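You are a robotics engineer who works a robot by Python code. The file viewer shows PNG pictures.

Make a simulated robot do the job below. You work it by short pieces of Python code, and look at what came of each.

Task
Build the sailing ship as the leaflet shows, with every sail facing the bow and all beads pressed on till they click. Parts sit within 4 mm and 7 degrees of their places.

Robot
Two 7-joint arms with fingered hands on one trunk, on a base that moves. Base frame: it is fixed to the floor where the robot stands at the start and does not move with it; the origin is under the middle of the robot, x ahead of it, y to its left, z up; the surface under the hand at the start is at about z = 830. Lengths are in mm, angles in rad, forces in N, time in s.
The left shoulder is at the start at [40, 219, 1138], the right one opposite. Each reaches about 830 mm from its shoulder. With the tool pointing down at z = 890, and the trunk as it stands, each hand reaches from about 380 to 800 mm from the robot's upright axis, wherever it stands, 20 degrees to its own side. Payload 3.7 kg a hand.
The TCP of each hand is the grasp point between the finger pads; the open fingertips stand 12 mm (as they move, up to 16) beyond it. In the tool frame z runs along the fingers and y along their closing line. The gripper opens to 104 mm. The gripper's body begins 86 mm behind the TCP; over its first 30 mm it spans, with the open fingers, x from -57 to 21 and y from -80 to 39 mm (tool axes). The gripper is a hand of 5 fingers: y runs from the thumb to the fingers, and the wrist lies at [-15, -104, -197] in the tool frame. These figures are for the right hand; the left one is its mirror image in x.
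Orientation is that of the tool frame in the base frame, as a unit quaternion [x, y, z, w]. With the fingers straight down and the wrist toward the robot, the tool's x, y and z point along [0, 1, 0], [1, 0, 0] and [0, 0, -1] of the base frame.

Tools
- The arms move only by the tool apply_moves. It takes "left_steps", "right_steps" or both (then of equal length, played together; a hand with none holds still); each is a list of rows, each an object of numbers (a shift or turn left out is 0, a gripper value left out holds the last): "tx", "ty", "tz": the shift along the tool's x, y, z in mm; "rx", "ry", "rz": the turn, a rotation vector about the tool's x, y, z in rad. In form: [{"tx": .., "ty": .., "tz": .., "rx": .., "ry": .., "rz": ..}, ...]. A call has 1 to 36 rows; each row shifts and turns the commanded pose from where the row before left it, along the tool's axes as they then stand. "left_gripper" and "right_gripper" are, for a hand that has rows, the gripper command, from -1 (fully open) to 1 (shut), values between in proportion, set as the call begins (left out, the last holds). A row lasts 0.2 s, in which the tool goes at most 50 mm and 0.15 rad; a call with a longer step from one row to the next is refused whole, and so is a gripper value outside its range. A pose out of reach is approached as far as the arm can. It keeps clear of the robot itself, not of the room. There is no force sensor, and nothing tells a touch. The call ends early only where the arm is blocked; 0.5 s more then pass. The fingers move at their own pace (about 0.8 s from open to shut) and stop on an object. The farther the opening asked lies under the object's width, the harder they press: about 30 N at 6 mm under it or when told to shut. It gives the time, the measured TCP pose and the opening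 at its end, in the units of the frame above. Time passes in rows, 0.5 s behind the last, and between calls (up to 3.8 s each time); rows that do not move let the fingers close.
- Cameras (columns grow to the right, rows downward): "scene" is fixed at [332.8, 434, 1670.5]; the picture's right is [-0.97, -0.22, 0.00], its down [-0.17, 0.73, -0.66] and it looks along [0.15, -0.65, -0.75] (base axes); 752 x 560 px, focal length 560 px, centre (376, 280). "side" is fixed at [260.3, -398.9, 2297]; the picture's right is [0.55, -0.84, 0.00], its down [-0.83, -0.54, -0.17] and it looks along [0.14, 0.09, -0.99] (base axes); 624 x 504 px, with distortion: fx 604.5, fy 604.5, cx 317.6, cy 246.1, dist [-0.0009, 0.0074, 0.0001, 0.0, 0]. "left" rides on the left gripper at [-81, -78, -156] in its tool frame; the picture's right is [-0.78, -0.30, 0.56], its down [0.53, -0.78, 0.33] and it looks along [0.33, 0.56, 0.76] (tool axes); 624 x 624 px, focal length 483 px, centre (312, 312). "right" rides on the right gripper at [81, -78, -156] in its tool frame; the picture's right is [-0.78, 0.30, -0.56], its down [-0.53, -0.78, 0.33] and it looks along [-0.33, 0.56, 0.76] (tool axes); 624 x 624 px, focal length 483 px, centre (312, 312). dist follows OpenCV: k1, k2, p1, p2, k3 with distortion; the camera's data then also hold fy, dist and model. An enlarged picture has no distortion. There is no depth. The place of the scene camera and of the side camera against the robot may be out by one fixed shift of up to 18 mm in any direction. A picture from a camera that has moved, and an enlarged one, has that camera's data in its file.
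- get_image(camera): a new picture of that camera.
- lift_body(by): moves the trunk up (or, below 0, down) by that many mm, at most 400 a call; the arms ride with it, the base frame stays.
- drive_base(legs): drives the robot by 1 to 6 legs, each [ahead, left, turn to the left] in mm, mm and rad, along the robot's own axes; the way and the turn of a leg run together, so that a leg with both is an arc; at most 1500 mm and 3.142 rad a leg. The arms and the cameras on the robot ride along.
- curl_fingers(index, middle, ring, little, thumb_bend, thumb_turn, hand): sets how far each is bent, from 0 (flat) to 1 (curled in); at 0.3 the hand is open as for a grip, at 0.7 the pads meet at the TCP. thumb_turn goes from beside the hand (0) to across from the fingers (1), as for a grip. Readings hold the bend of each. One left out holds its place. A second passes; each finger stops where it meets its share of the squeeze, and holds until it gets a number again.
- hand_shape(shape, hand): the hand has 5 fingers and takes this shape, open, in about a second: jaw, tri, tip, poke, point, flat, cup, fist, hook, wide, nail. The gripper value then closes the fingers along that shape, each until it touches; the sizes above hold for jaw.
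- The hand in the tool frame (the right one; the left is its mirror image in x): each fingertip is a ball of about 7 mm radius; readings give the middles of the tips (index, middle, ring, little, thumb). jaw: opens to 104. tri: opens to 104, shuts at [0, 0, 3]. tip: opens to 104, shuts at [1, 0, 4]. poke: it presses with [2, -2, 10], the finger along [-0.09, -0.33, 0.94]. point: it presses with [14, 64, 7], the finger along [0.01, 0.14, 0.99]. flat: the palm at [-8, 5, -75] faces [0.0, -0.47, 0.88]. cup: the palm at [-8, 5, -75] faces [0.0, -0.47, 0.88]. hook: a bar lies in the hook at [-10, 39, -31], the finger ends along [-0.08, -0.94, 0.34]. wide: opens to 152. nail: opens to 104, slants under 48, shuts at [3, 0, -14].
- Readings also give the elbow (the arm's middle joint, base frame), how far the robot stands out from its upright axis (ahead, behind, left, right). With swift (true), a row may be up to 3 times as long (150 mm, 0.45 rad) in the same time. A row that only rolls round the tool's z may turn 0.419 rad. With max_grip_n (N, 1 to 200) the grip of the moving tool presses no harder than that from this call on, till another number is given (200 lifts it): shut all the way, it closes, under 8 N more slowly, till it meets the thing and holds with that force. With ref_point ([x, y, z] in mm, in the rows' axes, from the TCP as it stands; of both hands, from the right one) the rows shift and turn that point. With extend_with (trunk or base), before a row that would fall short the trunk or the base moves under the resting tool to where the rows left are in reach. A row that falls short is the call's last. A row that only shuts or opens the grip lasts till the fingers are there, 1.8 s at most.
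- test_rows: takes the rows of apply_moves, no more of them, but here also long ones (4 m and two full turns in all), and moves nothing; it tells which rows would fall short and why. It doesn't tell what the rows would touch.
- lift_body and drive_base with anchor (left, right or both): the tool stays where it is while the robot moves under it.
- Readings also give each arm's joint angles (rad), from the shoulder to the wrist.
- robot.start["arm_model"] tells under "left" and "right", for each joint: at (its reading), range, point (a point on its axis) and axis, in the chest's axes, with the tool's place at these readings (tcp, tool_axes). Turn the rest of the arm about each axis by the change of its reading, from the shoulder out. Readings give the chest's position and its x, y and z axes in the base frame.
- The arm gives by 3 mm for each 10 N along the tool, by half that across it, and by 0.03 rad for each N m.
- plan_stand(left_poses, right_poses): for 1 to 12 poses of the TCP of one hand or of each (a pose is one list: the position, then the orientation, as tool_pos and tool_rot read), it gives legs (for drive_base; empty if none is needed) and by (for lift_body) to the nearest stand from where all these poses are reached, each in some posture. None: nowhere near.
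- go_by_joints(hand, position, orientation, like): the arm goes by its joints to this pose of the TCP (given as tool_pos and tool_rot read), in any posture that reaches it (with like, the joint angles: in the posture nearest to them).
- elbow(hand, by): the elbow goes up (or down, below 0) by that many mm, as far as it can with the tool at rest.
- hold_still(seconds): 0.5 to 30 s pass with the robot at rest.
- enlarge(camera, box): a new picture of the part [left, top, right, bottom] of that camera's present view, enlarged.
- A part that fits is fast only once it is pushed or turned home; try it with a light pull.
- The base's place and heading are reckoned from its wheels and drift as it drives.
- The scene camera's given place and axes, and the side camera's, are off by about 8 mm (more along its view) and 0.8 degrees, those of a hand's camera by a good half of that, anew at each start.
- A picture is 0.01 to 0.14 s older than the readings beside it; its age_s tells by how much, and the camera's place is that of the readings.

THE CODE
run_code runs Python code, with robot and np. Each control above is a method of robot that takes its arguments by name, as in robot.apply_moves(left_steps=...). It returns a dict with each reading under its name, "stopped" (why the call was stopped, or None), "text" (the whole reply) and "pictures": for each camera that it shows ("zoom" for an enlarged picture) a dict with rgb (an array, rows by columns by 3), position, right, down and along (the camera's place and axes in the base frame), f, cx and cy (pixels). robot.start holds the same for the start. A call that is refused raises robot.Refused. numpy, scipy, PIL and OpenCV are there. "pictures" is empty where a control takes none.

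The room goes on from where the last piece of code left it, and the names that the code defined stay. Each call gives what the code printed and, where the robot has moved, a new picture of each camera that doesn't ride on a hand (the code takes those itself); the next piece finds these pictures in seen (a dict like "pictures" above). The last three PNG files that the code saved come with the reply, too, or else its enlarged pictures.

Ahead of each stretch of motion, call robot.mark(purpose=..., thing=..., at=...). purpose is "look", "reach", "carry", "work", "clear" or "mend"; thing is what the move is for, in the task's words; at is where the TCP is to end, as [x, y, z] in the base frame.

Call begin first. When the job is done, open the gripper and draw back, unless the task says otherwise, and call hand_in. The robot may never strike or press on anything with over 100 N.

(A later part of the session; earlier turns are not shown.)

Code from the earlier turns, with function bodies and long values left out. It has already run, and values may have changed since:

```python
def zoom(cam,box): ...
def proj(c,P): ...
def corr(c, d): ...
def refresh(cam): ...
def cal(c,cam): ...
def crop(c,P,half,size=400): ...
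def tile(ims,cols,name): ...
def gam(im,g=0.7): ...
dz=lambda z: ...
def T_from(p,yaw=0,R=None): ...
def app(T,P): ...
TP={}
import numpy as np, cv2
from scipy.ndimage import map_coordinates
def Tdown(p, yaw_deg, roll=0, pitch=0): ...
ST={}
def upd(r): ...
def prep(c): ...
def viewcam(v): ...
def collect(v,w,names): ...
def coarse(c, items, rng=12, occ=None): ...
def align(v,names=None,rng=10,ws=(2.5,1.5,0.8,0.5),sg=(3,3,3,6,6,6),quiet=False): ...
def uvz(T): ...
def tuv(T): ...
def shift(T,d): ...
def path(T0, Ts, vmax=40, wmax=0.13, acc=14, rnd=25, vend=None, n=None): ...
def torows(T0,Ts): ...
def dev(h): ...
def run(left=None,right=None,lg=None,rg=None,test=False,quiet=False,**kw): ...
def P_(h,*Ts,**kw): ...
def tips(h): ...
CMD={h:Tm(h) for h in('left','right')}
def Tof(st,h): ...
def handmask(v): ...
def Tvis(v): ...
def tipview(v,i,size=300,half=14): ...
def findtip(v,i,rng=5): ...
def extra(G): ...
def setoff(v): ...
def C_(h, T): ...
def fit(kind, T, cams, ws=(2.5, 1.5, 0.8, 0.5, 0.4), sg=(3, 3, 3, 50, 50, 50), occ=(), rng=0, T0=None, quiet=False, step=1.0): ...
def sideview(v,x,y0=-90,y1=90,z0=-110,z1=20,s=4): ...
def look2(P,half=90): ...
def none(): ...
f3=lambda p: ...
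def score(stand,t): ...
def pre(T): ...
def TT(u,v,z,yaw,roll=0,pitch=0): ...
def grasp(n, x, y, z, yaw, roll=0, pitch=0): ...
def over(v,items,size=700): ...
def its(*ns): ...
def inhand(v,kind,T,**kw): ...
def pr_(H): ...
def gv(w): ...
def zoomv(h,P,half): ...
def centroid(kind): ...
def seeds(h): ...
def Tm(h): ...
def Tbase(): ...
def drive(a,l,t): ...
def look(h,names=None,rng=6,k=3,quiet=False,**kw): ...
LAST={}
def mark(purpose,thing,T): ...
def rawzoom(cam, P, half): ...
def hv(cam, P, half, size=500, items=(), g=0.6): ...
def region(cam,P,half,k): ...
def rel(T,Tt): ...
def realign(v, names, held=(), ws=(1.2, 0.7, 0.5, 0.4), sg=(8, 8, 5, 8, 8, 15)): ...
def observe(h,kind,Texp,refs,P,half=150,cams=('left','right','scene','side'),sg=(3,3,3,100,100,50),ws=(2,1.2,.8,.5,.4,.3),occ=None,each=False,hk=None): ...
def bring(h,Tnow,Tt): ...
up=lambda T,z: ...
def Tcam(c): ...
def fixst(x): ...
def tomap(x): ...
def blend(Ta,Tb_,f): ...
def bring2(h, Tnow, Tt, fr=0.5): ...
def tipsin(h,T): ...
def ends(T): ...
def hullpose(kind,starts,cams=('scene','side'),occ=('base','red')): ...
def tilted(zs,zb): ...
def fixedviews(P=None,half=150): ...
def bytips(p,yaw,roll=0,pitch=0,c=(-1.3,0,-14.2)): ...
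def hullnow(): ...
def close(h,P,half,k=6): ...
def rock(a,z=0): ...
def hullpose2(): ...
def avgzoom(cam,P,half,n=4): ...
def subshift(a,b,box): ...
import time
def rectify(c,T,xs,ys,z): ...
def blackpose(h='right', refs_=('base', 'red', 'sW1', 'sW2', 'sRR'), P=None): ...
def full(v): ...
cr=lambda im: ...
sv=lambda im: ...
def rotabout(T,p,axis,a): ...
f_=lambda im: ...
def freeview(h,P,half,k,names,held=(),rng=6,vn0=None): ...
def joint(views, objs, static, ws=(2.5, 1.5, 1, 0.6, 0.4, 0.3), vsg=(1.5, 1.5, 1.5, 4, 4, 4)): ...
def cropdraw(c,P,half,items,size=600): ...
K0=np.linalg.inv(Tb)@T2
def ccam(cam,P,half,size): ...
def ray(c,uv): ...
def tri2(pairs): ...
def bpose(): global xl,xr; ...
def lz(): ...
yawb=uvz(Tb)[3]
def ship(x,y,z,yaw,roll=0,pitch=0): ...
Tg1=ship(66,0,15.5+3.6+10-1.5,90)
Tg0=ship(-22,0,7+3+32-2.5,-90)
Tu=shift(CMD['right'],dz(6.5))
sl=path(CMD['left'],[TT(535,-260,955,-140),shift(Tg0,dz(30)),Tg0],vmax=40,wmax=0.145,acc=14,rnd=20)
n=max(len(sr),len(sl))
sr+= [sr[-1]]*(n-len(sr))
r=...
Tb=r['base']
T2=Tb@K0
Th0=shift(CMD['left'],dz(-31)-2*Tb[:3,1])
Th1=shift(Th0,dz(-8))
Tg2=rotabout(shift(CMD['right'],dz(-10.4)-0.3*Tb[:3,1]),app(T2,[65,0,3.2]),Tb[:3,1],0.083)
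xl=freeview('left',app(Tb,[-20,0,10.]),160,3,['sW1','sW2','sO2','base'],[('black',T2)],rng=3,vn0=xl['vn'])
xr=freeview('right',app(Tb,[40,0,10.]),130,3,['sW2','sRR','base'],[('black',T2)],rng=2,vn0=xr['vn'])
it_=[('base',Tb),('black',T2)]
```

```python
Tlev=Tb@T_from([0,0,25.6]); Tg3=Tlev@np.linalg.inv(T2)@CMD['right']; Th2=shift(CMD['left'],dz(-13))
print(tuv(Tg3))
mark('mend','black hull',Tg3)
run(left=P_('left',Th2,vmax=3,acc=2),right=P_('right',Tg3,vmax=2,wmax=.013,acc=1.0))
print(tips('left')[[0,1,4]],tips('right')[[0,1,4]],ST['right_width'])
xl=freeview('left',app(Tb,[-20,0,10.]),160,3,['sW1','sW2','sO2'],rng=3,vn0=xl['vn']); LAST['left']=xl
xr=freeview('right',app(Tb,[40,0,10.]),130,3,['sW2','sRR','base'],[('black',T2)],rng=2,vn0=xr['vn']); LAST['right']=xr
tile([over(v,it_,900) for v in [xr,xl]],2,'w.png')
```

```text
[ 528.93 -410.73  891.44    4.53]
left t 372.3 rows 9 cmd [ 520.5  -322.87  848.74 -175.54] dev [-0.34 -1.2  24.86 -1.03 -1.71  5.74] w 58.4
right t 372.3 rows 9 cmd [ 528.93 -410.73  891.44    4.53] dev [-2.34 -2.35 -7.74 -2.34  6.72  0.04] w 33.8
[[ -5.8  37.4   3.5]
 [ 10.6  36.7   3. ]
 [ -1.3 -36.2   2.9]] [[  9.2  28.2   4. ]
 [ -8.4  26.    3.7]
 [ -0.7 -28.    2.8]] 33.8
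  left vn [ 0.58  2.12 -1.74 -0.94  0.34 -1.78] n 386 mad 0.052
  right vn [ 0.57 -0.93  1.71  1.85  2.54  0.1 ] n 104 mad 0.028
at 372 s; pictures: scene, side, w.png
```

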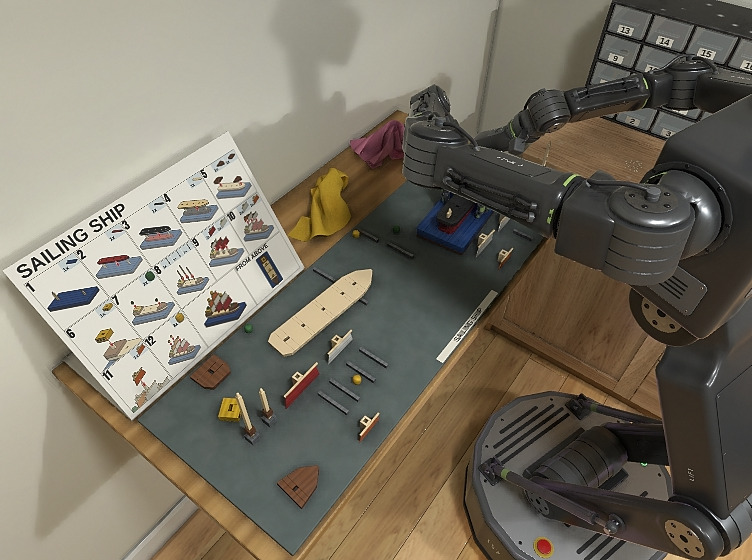

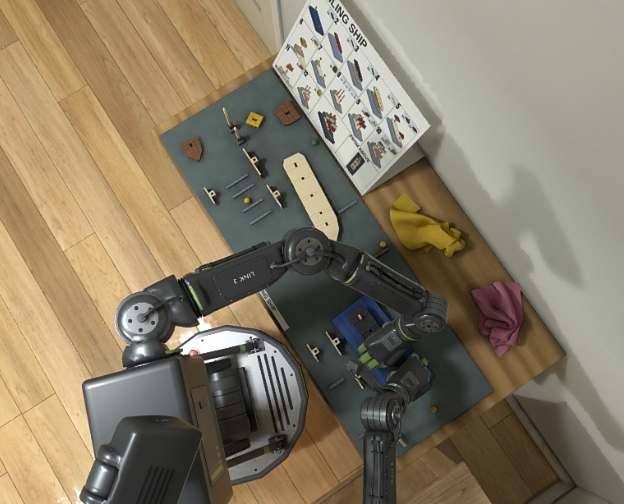

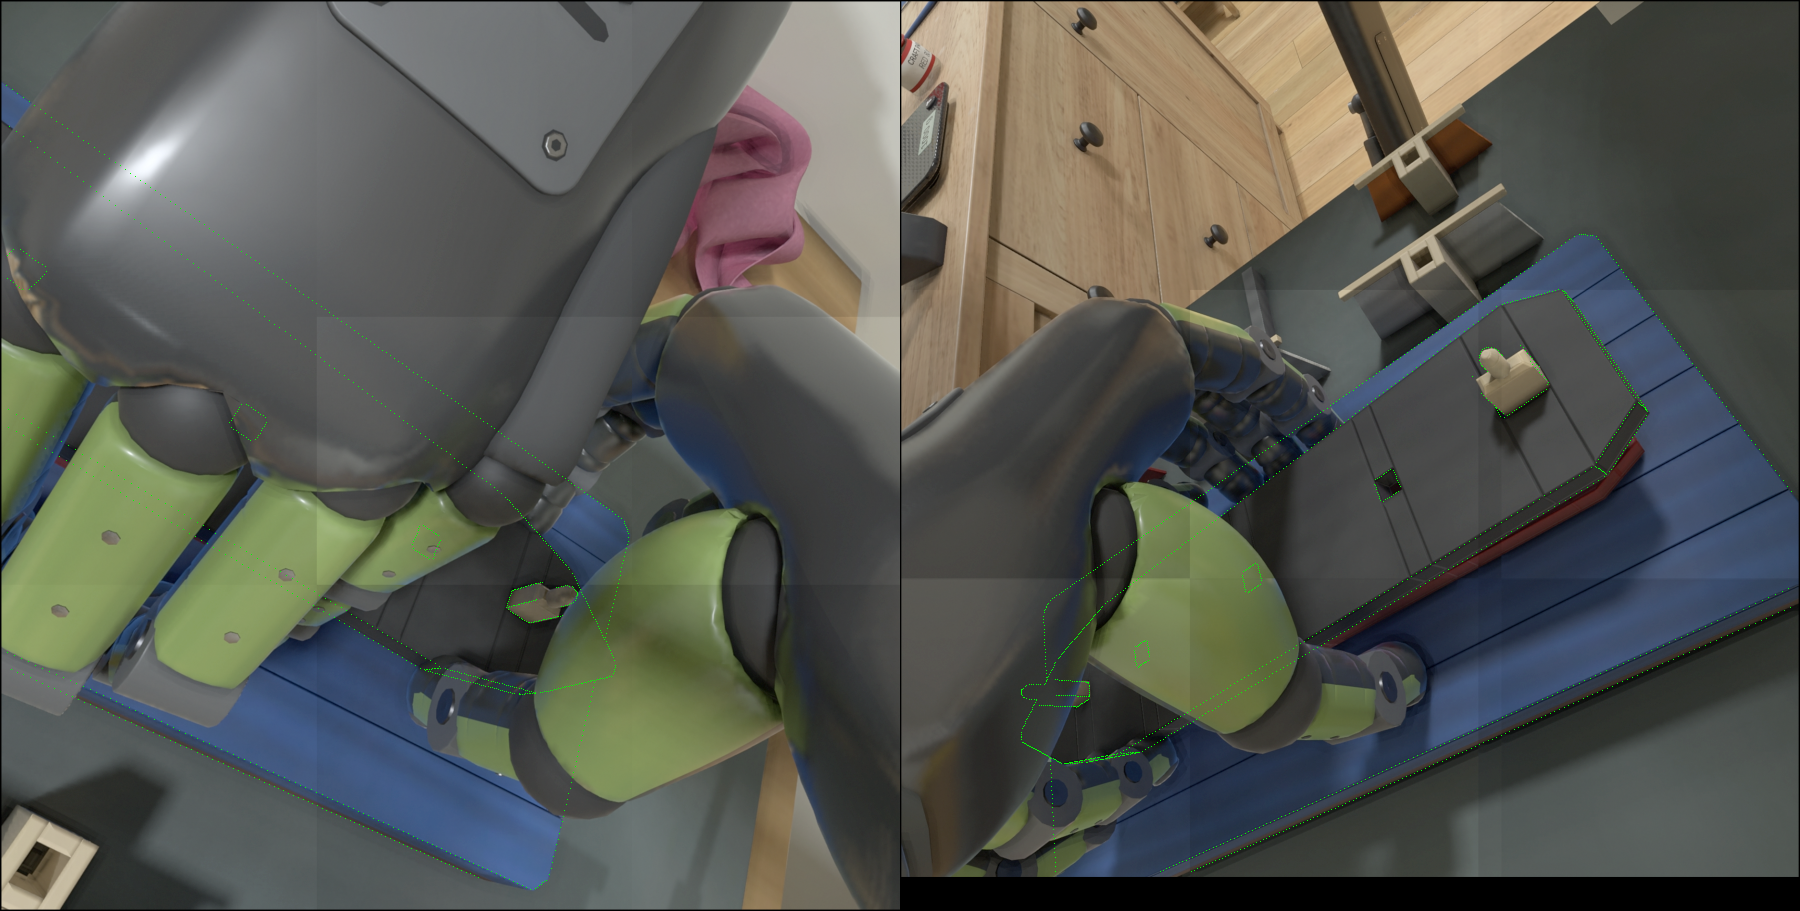

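```python
def avgview(cam,P,half,size,n=4,g=.45):
    refresh(cam); zs=[rawzoom(cam,P,half) for i in range(n)]; z=dict(zs[0]); z['rgb']=np.mean([x['rgb'].astype(np.float32) for x in zs],0).astype(np.uint8); z['vn']=LAST[cam]['vn']
    c=crop(viewcam(z),P,half,size); c['mask']=None; return c
c1=avgview('right',app(T2,[82,0,11.]),13,900); c2=avgview('left',app(T2,[-90,0,11.]),15,900)
def nrm(im):
    im=gam(im,.4).astype(np.float32); lo,hi=np.percentile(im,[0.2,99.8]); return np.clip((im-lo)/(hi-lo)*255,0,255).astype(np.uint8)
tile([nrm(c1['rgb']),nrm(c2['rgb'])],2,'w.png')
def onplane(c,uv,T,z):
    o,d=ray(c,uv); Ti=np.linalg.inv(T); o=app(Ti,o); d=Ti[:3,:3]@d; return o+d*(z-o[2])/d[2]
```

```text
at 372 s; pictures: w.png
```

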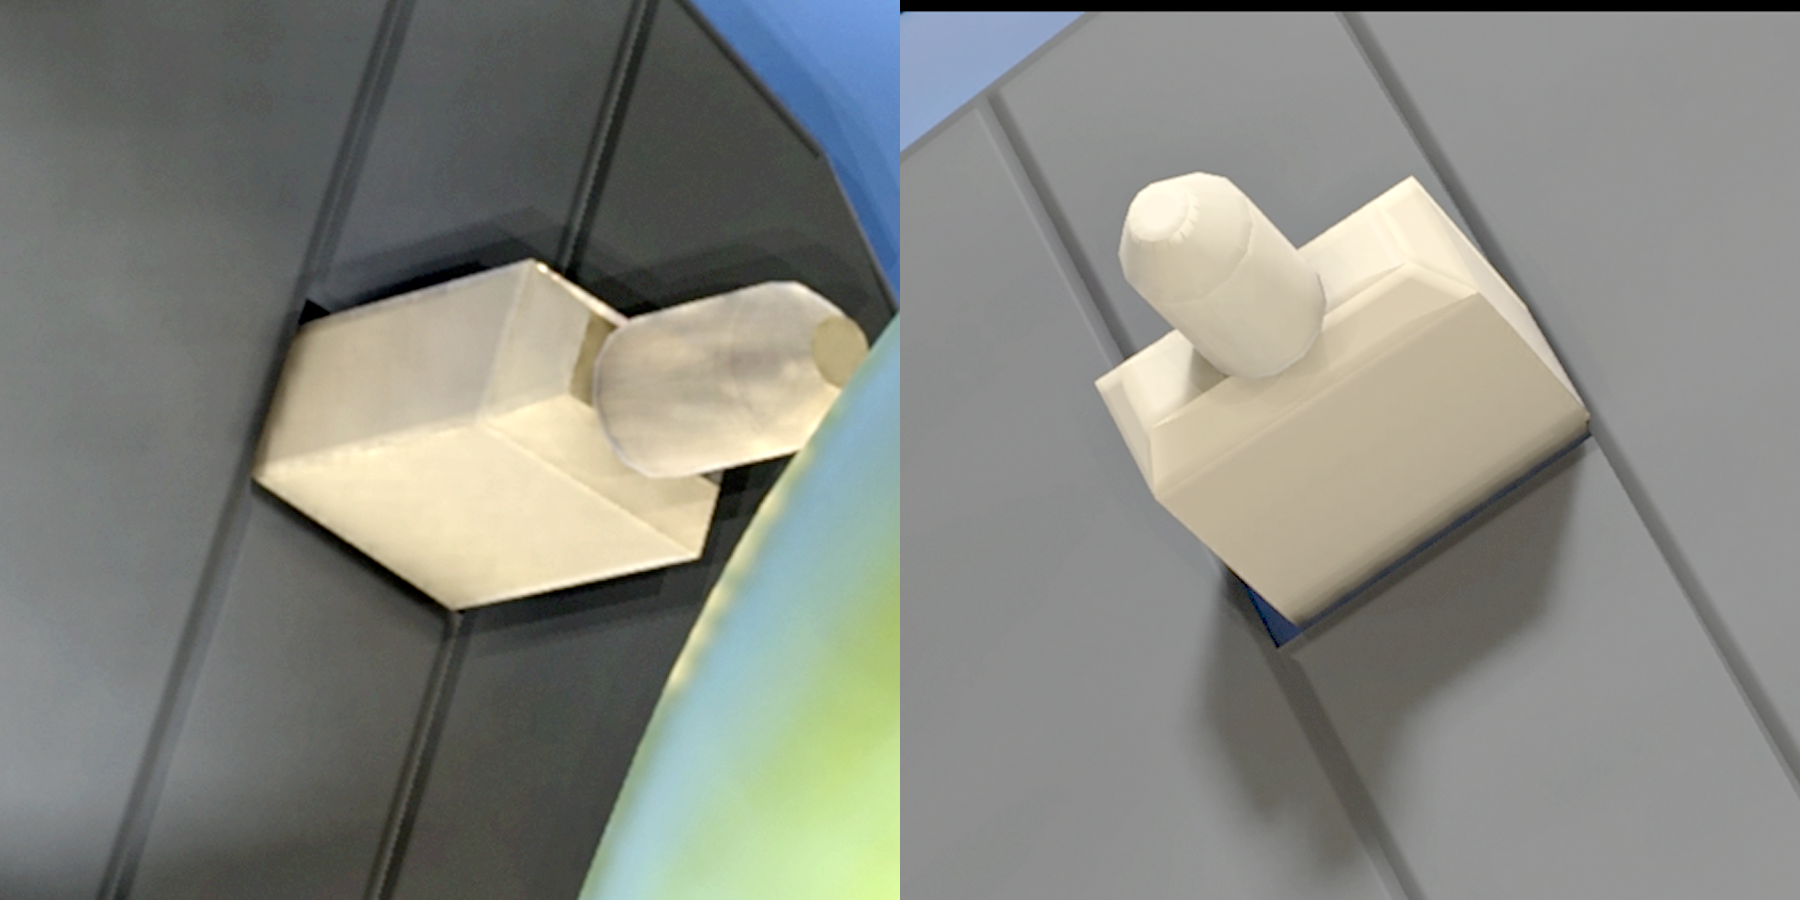

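```python
def onY(c,uv,T,y):
    o,d=ray(c,uv); Ti=np.linalg.inv(T); o=app(Ti,o); d=Ti[:3,:3]@d; return o+d*(y-o[1])/d[1]
Ki=np.linalg.inv(Tb)@T2
print('stern post port face',[onY(c2,uv,Tb,2.5) for uv in((258,495),(578,295),(398,627),(690,418))])
print('stern post far top',[onY(c2,uv,Tb,-2.5) for uv in((195,383),(513,178))])
print('stern seams',[app(Ki,onplane(c2,uv,T2,8)) for uv in((85,100),(378,647),(510,890),(445,15),(692,432),(890,775))])
print('bow post stbd face',[onY(c1,uv,Tb,-2.5) for uv in((252,478),(485,422),(455,610),(700,558))])
print('bow post far',[onY(c1,uv,Tb,2.5) for uv in((303,325),(532,260))])
print('bow seams',[app(Ki,onplane(c1,uv,T2,8)) for uv in((395,15),(307,298),(120,880),(640,15),(455,615),(378,890))]); none()
```

```text
stern post port face [array([-84.13,   2.5 ,  44.05]), array([-95.89,   2.5 ,  43.84]), array([-84.01,   2.5 ,  32.03]), array([-95.98,   2.5 ,  33.61])]
stern post far top [array([-83.98,  -2.5 ,  43.97]), array([-96.  ,  -2.5 ,  43.87])]
stern seams [array([-83.12, -22.93,  33.05]), array([-83.26,   3.3 ,  32.98]), array([-83.37,  13.63,  32.96]), array([-95.88, -16.29,  34.09]), array([-95.85,   3.23,  34.03]), array([-95.69,  17.39,  33.98])]
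bow post stbd face [array([78.03, -2.5 , 19.3 ]), array([78.16, -2.5 , 30.27]), array([86.19, -2.5 , 18.77]), array([86.27, -2.5 , 30.12])]
bow post far [array([78.15,  2.5 , 19.2 ]), array([78.13,  2.5 , 30.24])]
bow seams [array([77.72, 12.61, 19.52]), array([77.8 ,  3.13, 19.54]), array([ 77.76, -14.93,  19.6 ]), array([86.46, 17.67, 18.77]), array([86.19, -2.67, 18.86]), array([ 86.34, -11.12,  18.87])]
at 372 s; pictures: n.png
```

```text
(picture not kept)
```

```python
b_=refresh('left'); uv=proj(corr(cal(b_,'left'),xl['vn']),app(T2,[-90,0,11.])); LB=[int(uv[0]-52),int(uv[1]-52),int(uv[0]+52),int(uv[1]+52)]
def lz(n=4): return np.mean([zoom('left',LB)['rgb'].astype(np.float32) for i in range(n)],0)
C0=lz()
Tg4=shift(Tg2,dz(4)); Tg5=shift(Tg4,-8*Tb[:3,0])
mark('mend','black hull',Tg5)
run(right=P_('right',Tg4,Tg5,vmax=3,wmax=.025,acc=2,rnd=1))
print(tips('right')[[0,1,4]],ST['right_width'],dev('left'))
C1=lz()
d=np.clip(128+4*(C1-C0),0,255).astype(np.uint8)
tile([gam(C1.astype(np.uint8),.5),d],2,'w.png')
```

```text
right t 374.2 rows 8 cmd [ 528.46 -402.61  882.33    4.46] dev [ -0.11  -8.73   1.37 -13.16   1.12  -3.02] w 34.4
[[  7.7  27.1   3.2]
 [-10.1  24.9   4. ]
 [ -2.4 -27.5   2.6]] 34.4 [-1.22 -0.93 24.56  0.68 -2.75  4.11]
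at 374 s; pictures: scene, side, w.png
```

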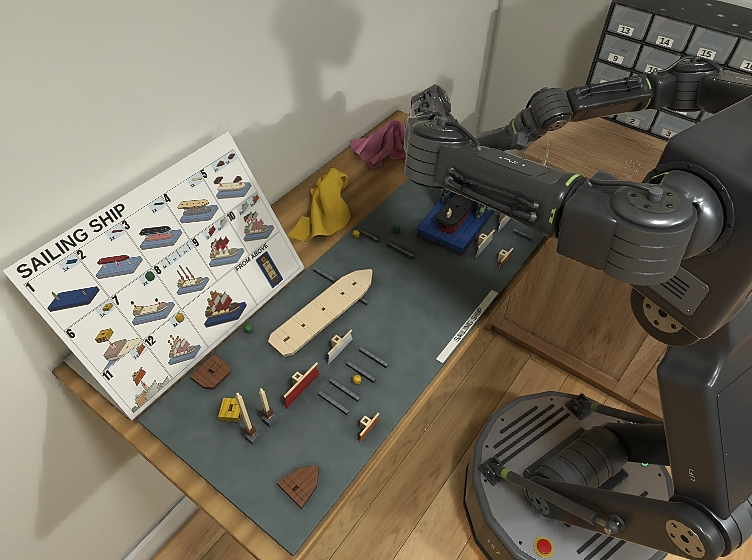

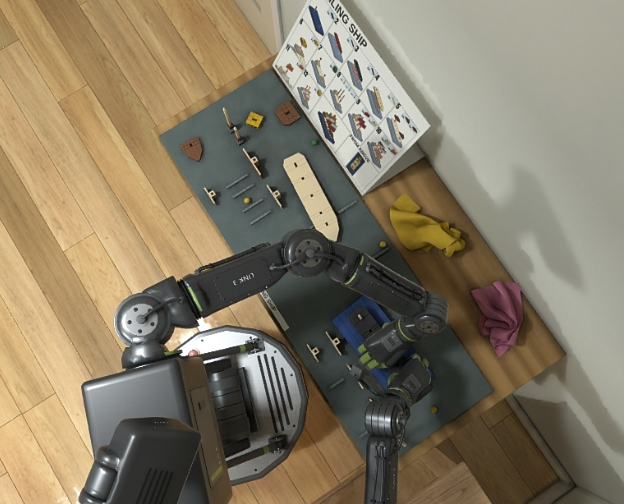

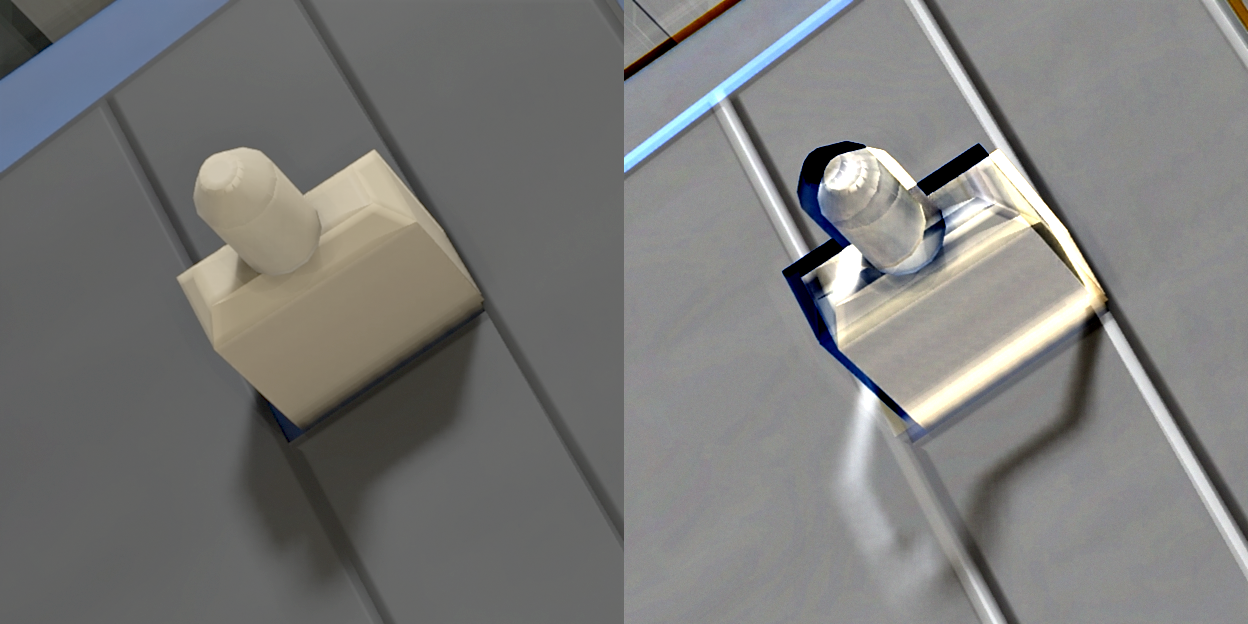

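```python
def tshift(a,b,box,s0=None,R=30):
    x0,y0,x1,y1=box; g=lambda im:cv2.GaussianBlur(im.mean(2).astype(np.float32),(0,0),1.2); A=g(a);B=g(b)
    t=A[y0:y1,x0:x1]; X0,Y0=max(x0-R,0),max(y0-R,0); m=cv2.matchTemplate(B[Y0:y1+R,X0:x1+R],t,cv2.TM_CCOEFF_NORMED); j,i=np.unravel_index(m.argmax(),m.shape); s=np.array([i+X0-x0,j+Y0-y0],float)
    yy,xx=np.mgrid[y0:y1,x0:x1]; gy,gx=np.gradient(t); J=np.c_[gx.ravel(),gy.ravel(),np.ones(t.size),t.ravel()]
    for it in range(15): s-=np.linalg.lstsq(J,(map_coordinates(B,[yy+s[1],xx+s[0]],order=1)-t).ravel(),rcond=None)[0][:2]
    return s
for n,b in dict(pin=(165,130,290,215),postcorner=(150,255,215,310),postaft=(330,135,385,185),seamcorner=(60,70,135,140),slotfwd=(245,385,310,450),slotaft=(440,270,500,330)).items(): print(n,tshift(C0,C1,b))
def nr2(im,box,k=5):
    x0,y0,x1,y1=box; return cv2.resize(nrm(im[y0:y1,x0:x1].astype(np.uint8)),None,fx=k,fy=k,interpolation=cv2.INTER_CUBIC)
tile([nr2(C0,(200,345,340,485)),nr2(C1,(216,350,356,490)),nr2(C0,(400,225,540,365)),nr2(C1,(416,230,556,370))],2,'w.png')
```

```text
pin [20.28  5.76]
postcorner [18.66  5.93]
postaft [19.34  5.98]
seamcorner [14.97  4.89]
slotfwd [17.74  6.34]
slotaft [18.52  6.41]
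at 374 s; pictures: w.png
```

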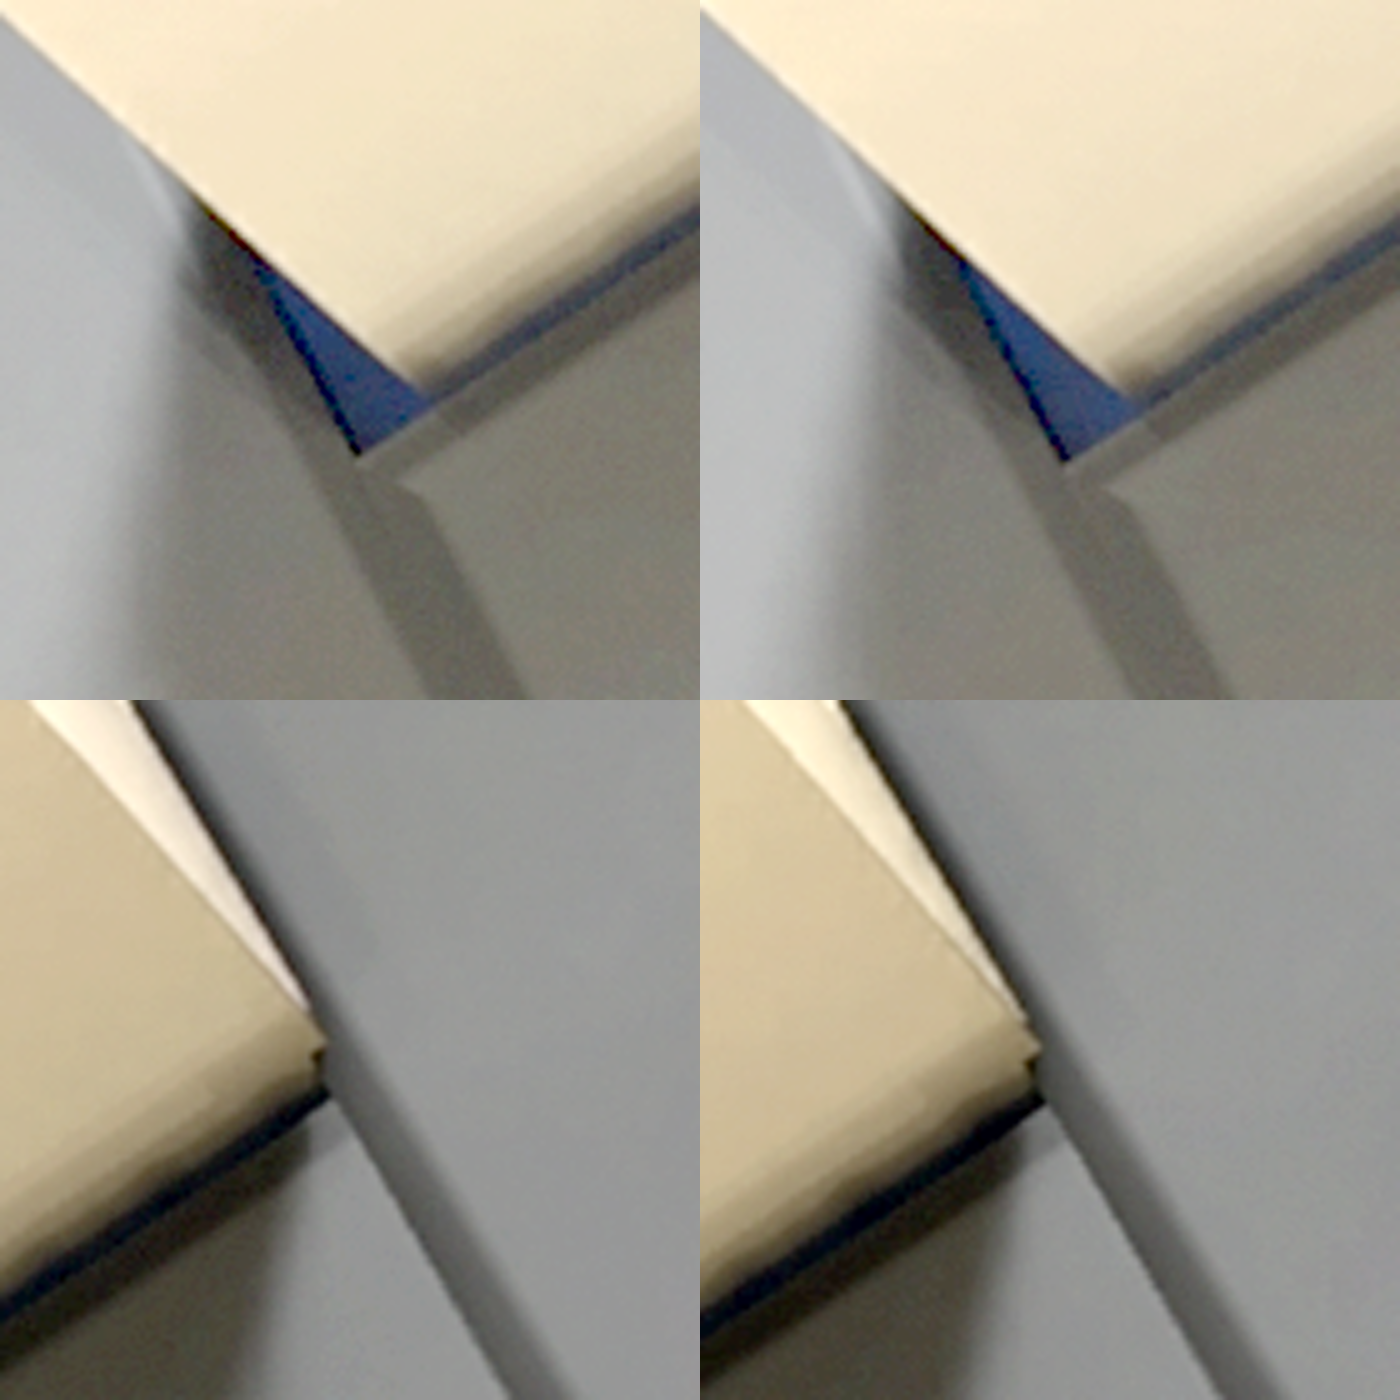

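```python
def edgeline(im,p0,p1,chan,w=3.5,n=40):
    p0=np.array(p0,float);p1=np.array(p1,float); t=(p1-p0)/np.linalg.norm(p1-p0); nr=np.array([-t[1],t[0]]); s=np.arange(-w,w+.01,.1); P=[]
    f=cv2.GaussianBlur(chan(im).astype(np.float32),(0,0),.7)
    for a in np.linspace(0,1,n):
        q=p0+a*(p1-p0); pr=map_coordinates(f,[q[1]+s*nr[1],q[0]+s*nr[0]],order=3); g=np.abs(np.gradient(pr))**3; P.append(q+nr*(g@s)/g.sum())
    P=np.array(P); c=P.mean(0); d=np.linalg.svd(P-c)[2][0]; return c,d
def inter(a,b): t=np.linalg.solve(np.c_[a[1],-b[1]],b[0]-a[0]); return a[0]+t[0]*a[1]
def gap(im,o):
    o=np.array(o); P=lambda x,y:o+np.array([x,y])/5
    post=edgeline(im,P(30,45),P(370,345),lambda m:m[...,0]); bl=lambda m:m[...,2]-m[...,0]
    fw=edgeline(im,P(275,300),P(345,430),bl,2.5); sd=edgeline(im,P(372,448),P(690,236),bl,2.0)
    return np.linalg.norm(inter(post,sd)-inter(fw,sd))
print(gap(C0,(200,345)),gap(C1,(217.7,351.3)),'px; about 18.6 px per mm')
print(gap(lz(2),(217.7,351.3)),gap(lz(2),(217.7,351.3))); none()
```

```text
17.247507212806443 17.147145729194456 px; about 18.6 px per mm
16.869710018082085 17.21003776441106
at 374 s; pictures: n.png
```

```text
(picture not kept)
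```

```python
Tg6=shift(Tg2,dz(2.5))
mark('mend','black hull',Tg6)
run(right=P_('right',Tg6,vmax=4,acc=3))
Tp=ship(-97,0,34.1+7+3.5+10-3,-90); Tp=shift(Tp,-2*Tb[:3,1]+1.5*Tb[:3,0]); print(tuv(Tp))
mark('mend','black hull',Tp)
run(left=P_('left',shift(Th0,dz(30)),shift(Tp,dz(2)+20*Tb[:3,0]),Tp,vmax=25,acc=10,rnd=8))
run(left=[CMD['left']],lg=gv(19))
xl=freeview('left',app(Tb,[-90,0,10.]),150,3,['sW1','sW2','sO2'],rng=3); LAST['left']=xl; setoff(xl)
r=joint([xl],dict(base=['base',Tb,(2,2,.05,.3,.3,15),None],black=['black',K0,(.2,.2,3,20,20,2),'base']),['sW1','sO2','sW2'],ws=(2,1.2,.7,.5,.3))
print('left tips in plank',app(np.linalg.inv(r['black'])@Tvis(xl),tips('left')))
it_=[('base',r['base']),('black',r['black'])]
tile([over(xl,it_,1000)],1,'w.png')
```

```text
right t 375.0 rows 3 cmd [ 529.05 -410.59  880.83    4.46] dev [-1.63 -1.38  2.87 -3.14  1.8   5.36] w 34.4
[ 514.83 -249.33  912.81 -175.54]
left t 377.0 rows 8 cmd [ 514.83 -249.33  912.81 -175.54] dev [-2.64  2.28  3.09 -2.05  8.23  5.74] w 64.1
left t 378.7 rows 1 cmd [ 514.83 -249.33  912.81 -175.54] dev [-2.97  2.03  2.89 -2.05  8.23  5.74] w 19.4
  left vn [-0.71  0.68 -0.82 -0.28  1.28 -0.92] n 279 mad 0.064
base d [-0.58  1.18  0.    0.01 -0.06 -0.25] sd [0.13 0.21 0.05 0.3  0.3  1.42]
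black d [-0.07  0.1  -0.39 -7.27  0.38  0.63] sd [0.16 0.13 0.3  7.11 2.67 1.26]
left tips in plank [[-104.85  -20.22   24.25]
 [ -87.64  -20.82   25.01]
 [ -71.7   -21.24   30.19]
 [ -56.41  -22.7    43.74]
 [ -98.79   15.65   24.76]]
at 379 s; pictures: scene, side, w.png
```

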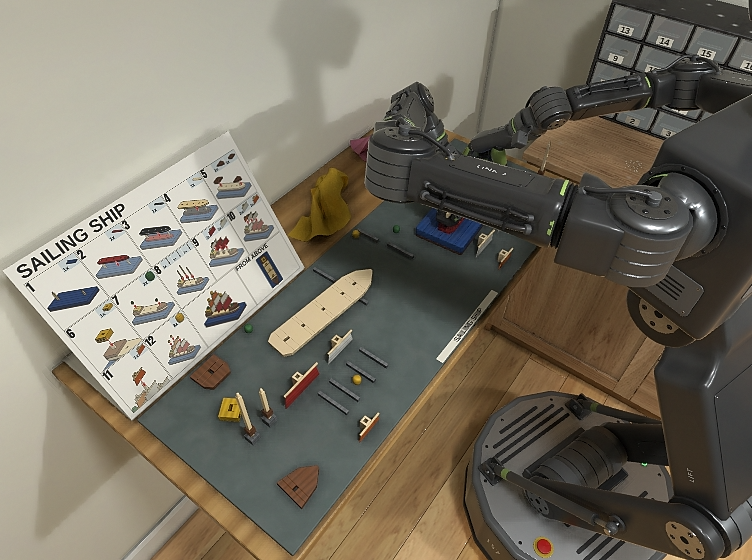

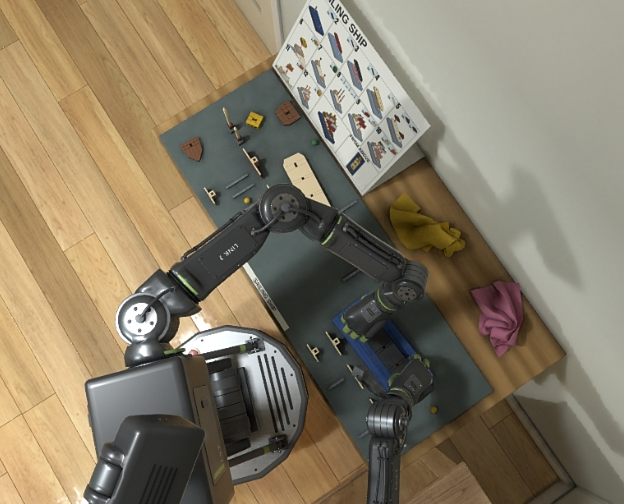

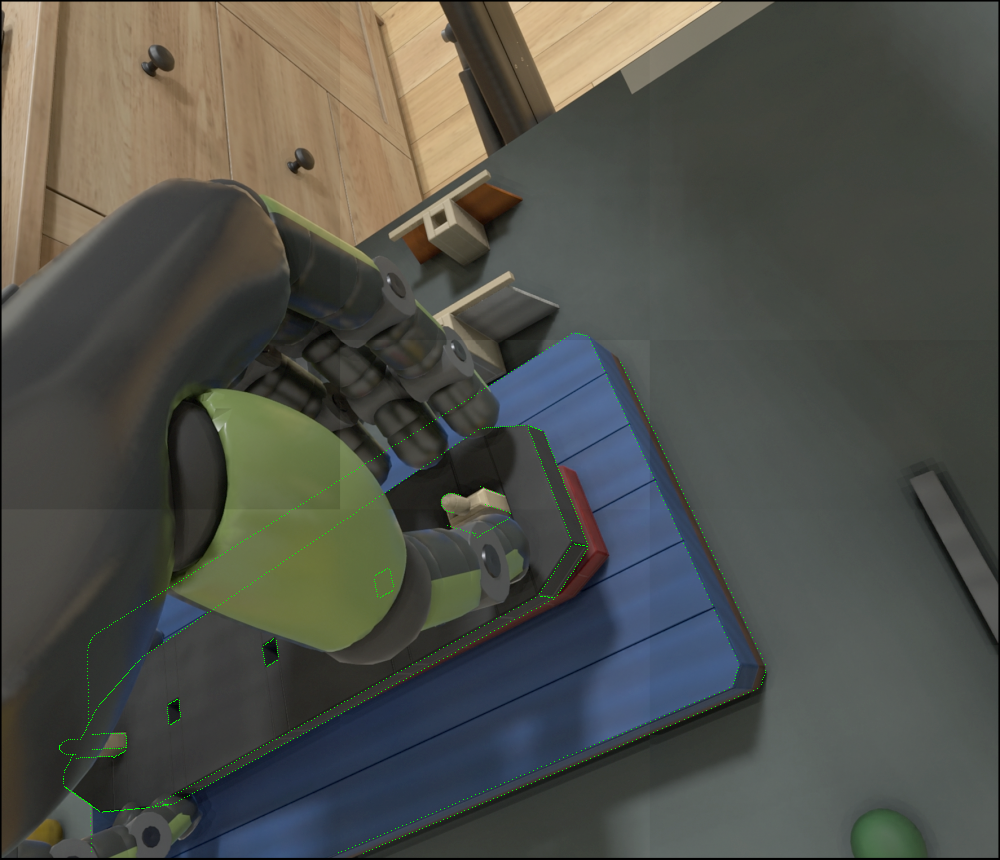

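```python
Tb=r['base']; TP['base']=Tb; TP['red']=Tb.copy(); T2=Tb@K0
Tp0=shift(CMD['left'],2.3*Tb[:3,1]+dz(-7.7)); Tp1=shift(Tp0,dz(-22))
mark('mend','black hull',Tp1)
run(left=P_('left',shift(Tp0,dz(3)),Tp0,Tp1,vmax=5,acc=3,vend=1.2,rnd=1),lg=gv(13))
print(tips('left'),dev('right'))
xl=freeview('left',app(Tb,[-90,0,10.]),150,3,['sW1','sW2','sO2'],rng=3,vn0=xl['vn']); LAST['left']=xl
r=joint([xl],dict(base=['base',Tb,(2,2,.05,.3,.3,15),None],black=['black',K0,(.2,.2,3,20,20,2),'base']),['sW1','sO2','sW2'],ws=(2,1.2,.7,.5,.3))
print('left tips in plank',app(np.linalg.inv(r['black'])@Tvis(xl),tips('left')))
it_=[('base',r['base']),('black',r['black'])]
tile([over(xl,it_,1000)],1,'w.png')
```

```text
left t 381.0 rows 9 cmd [ 517.13 -249.16  883.11 -175.54] dev [-3.63  0.61 25.59  6.17 -1.38  8.53] w 13.7
[[ -6.3   9.7   2.5]
 [ 11.1  14.    4.6]
 [ 28.3  15.1   0.1]
 [ 43.6  16.7 -12.1]
 [  0.3 -12.6   3.5]] [-0.98 -0.87  1.37 -5.26 -1.58  4.06]
  left vn [ 0.27  1.46 -2.13  0.44  0.76 -2.37] n 293 mad 0.068
base d [ 0.13  0.13  0.01 -0.02  0.    0.4 ] sd [0.13 0.19 0.05 0.3  0.3  1.27]
black d [-0.09 -0.17 -0.18 -1.56 -2.61 -0.73] sd [0.17 0.12 0.34 7.23 3.11 1.18]
left tips in plank [[-104.41  -10.82   17.6 ]
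 [ -86.84  -14.86   16.78]
 [ -70.    -15.73   22.54]
 [ -55.63  -17.15   35.84]
 [ -98.08   11.57   17.14]]
at 381 s; pictures: scene, side, w.png
```

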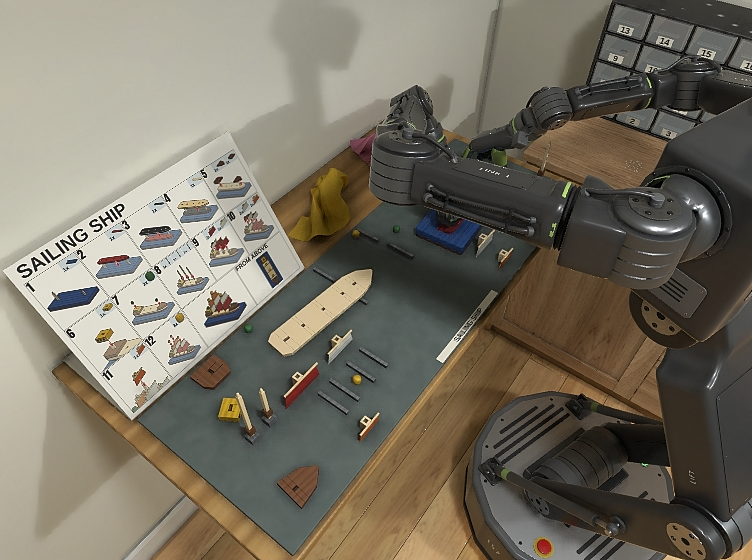

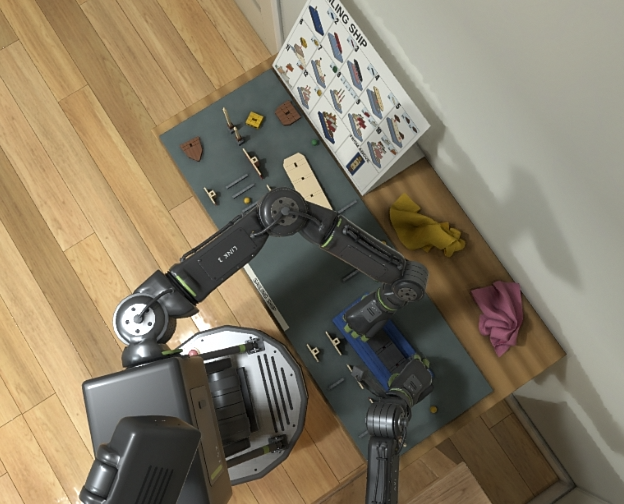

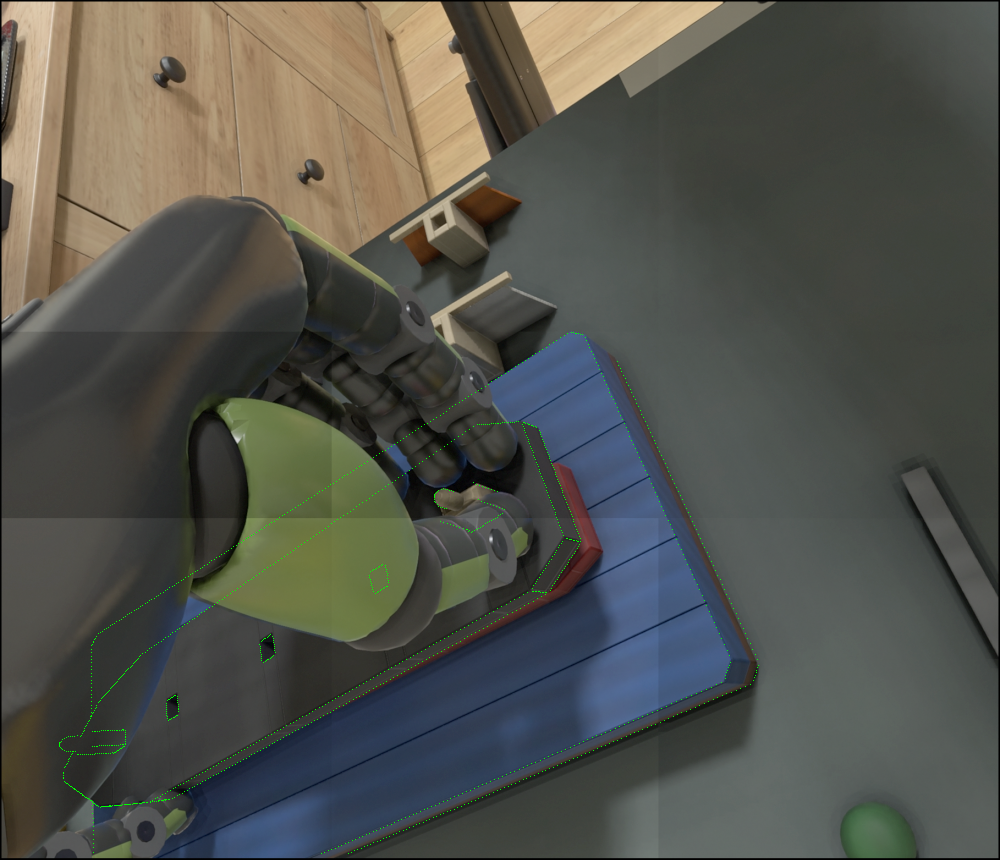

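```python
Tp2=shift(CMD['left'],dz(-3.2)); Tg7=shift(CMD['right'],-4.5*Tb[:3,0])
mark('mend','black hull',Tp2)
run(left=P_('left',Tp2,vmax=1,acc=1),right=P_('right',Tg7,vmax=1.5,acc=1))
b_=refresh('left'); uv=proj(corr(cal(b_,'left'),xl['vn']),app(T2,[-105,5,0.])); LB=[int(uv[0]-75),int(uv[1]-75),int(uv[0]+75),int(uv[1]+75)]
D0=lz(6); t0=time.time()
r_=upd(robot.hold_still(seconds=8)); print(time.time()-t0,ST['time'],dev('left'),dev('right'))
D1=lz(6)
d=np.clip(128+6*(D1-D0),0,255).astype(np.uint8)
tile([gam(D1.astype(np.uint8),.5),d],2,'w.png')
```

```text
left t 382.5 rows 5 cmd [ 517.13 -249.16  879.91 -175.54] dev [-1.49 -1.3  24.29 -2.06 -3.43 15.73] w 14.4
right t 382.5 rows 5 cmd [ 528.72 -406.1   880.83    4.46] dev [-0.99 -5.84  2.57 -6.94 -0.48  2.48] w 33.8
25.937625646591187 390.5 [-2.81 -1.77 22.99 -1.03 -1.71 14.11] [-1.16 -5.69  2.47 -6.94 -0.48  2.48]
at 390 s; pictures: scene, side, w.png
```

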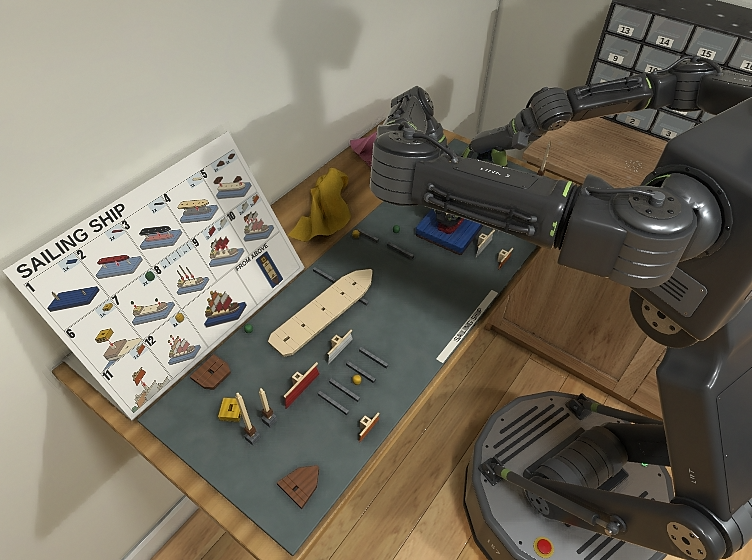

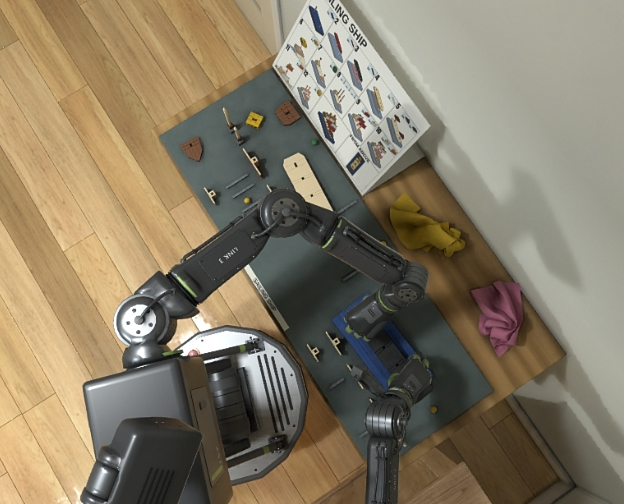

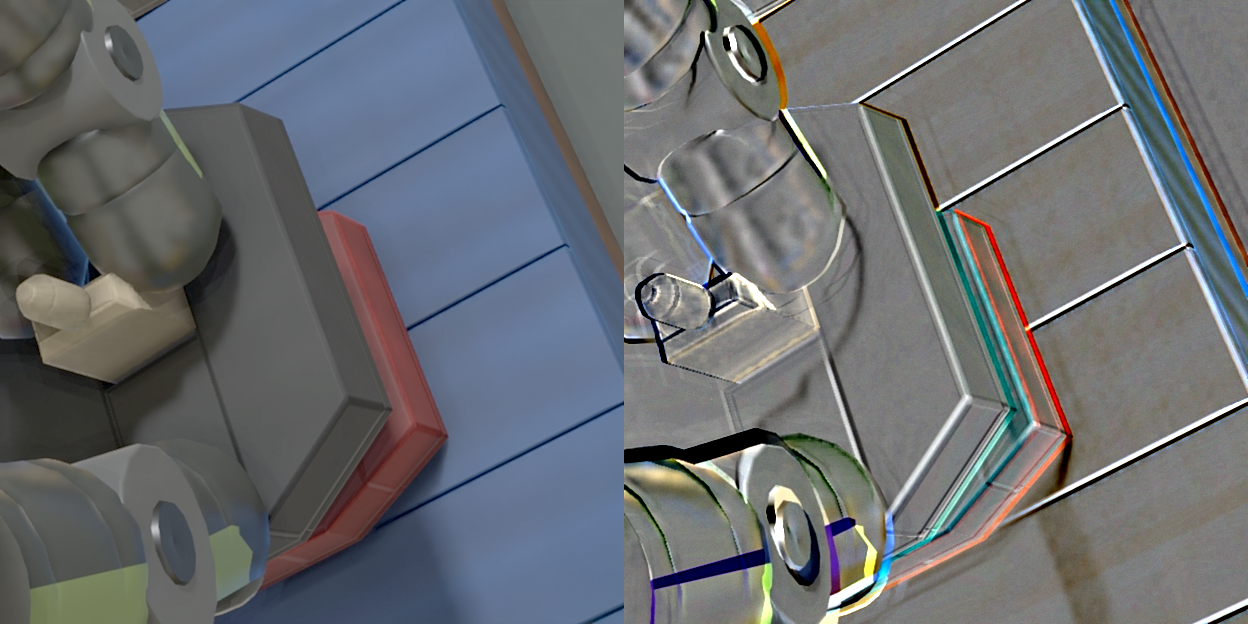

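```python
print(tips('left'),ST['left_bend'],ST['left_width'])
xl=freeview('left',app(Tb,[-90,0,10.]),150,3,['sW1','sW2','sO2'],rng=3,vn0=xl['vn']); LAST['left']=xl
r=joint([xl],dict(base=['base',Tb,(2,2,.05,.3,.3,15),None],black=['black',K0,(.2,.2,5,20,40,2),'base']),['sW1','sO2','sW2'],ws=(2,1.2,.7,.5,.3))
print(rel(r['black'],r['base']))
print('left tips in plank',app(np.linalg.inv(r['black'])@Tvis(xl),tips('left')))
it_=[('base',r['base']),('black',r['black'])]
tile([over(xl,it_,900),hv('scene',app(Tb,[-90,0,30.]),70,900)],2,'w.png')
```

```text
[[ -5.6   5.1   0.1]
 [ 11.    8.9   1.3]
 [ 28.    8.3  -0.5]
 [ 42.1  10.3 -11.8]
 [  2.9 -23.2   3.9]] [0.72, 0.7, 0.69, 0.7, 0.62, 1.0] 15.8
  left vn [-0.35  0.96 -1.49 -4.63  1.4  -2.23] n 300 mad 0.062
base d [-0.04 -0.13  0.   -0.01 -0.03 -1.32] sd [0.13 0.18 0.05 0.3  0.3  1.22]
black d [-0.08 -0.16 -0.42 11.05 -0.65  0.04] sd [0.16 0.13 0.45 7.41 3.75 1.28]
[-0.4   0.04 17.63  8.05 82.62 -1.57]
left tips in plank [[-100.02   -4.79   17.24]
 [ -83.31   -8.27   17.42]
 [ -66.53   -7.33   20.61]
 [ -53.37   -9.02   33.03]
 [ -91.78   23.66   14.  ]]
at 390 s; pictures: w.png
```

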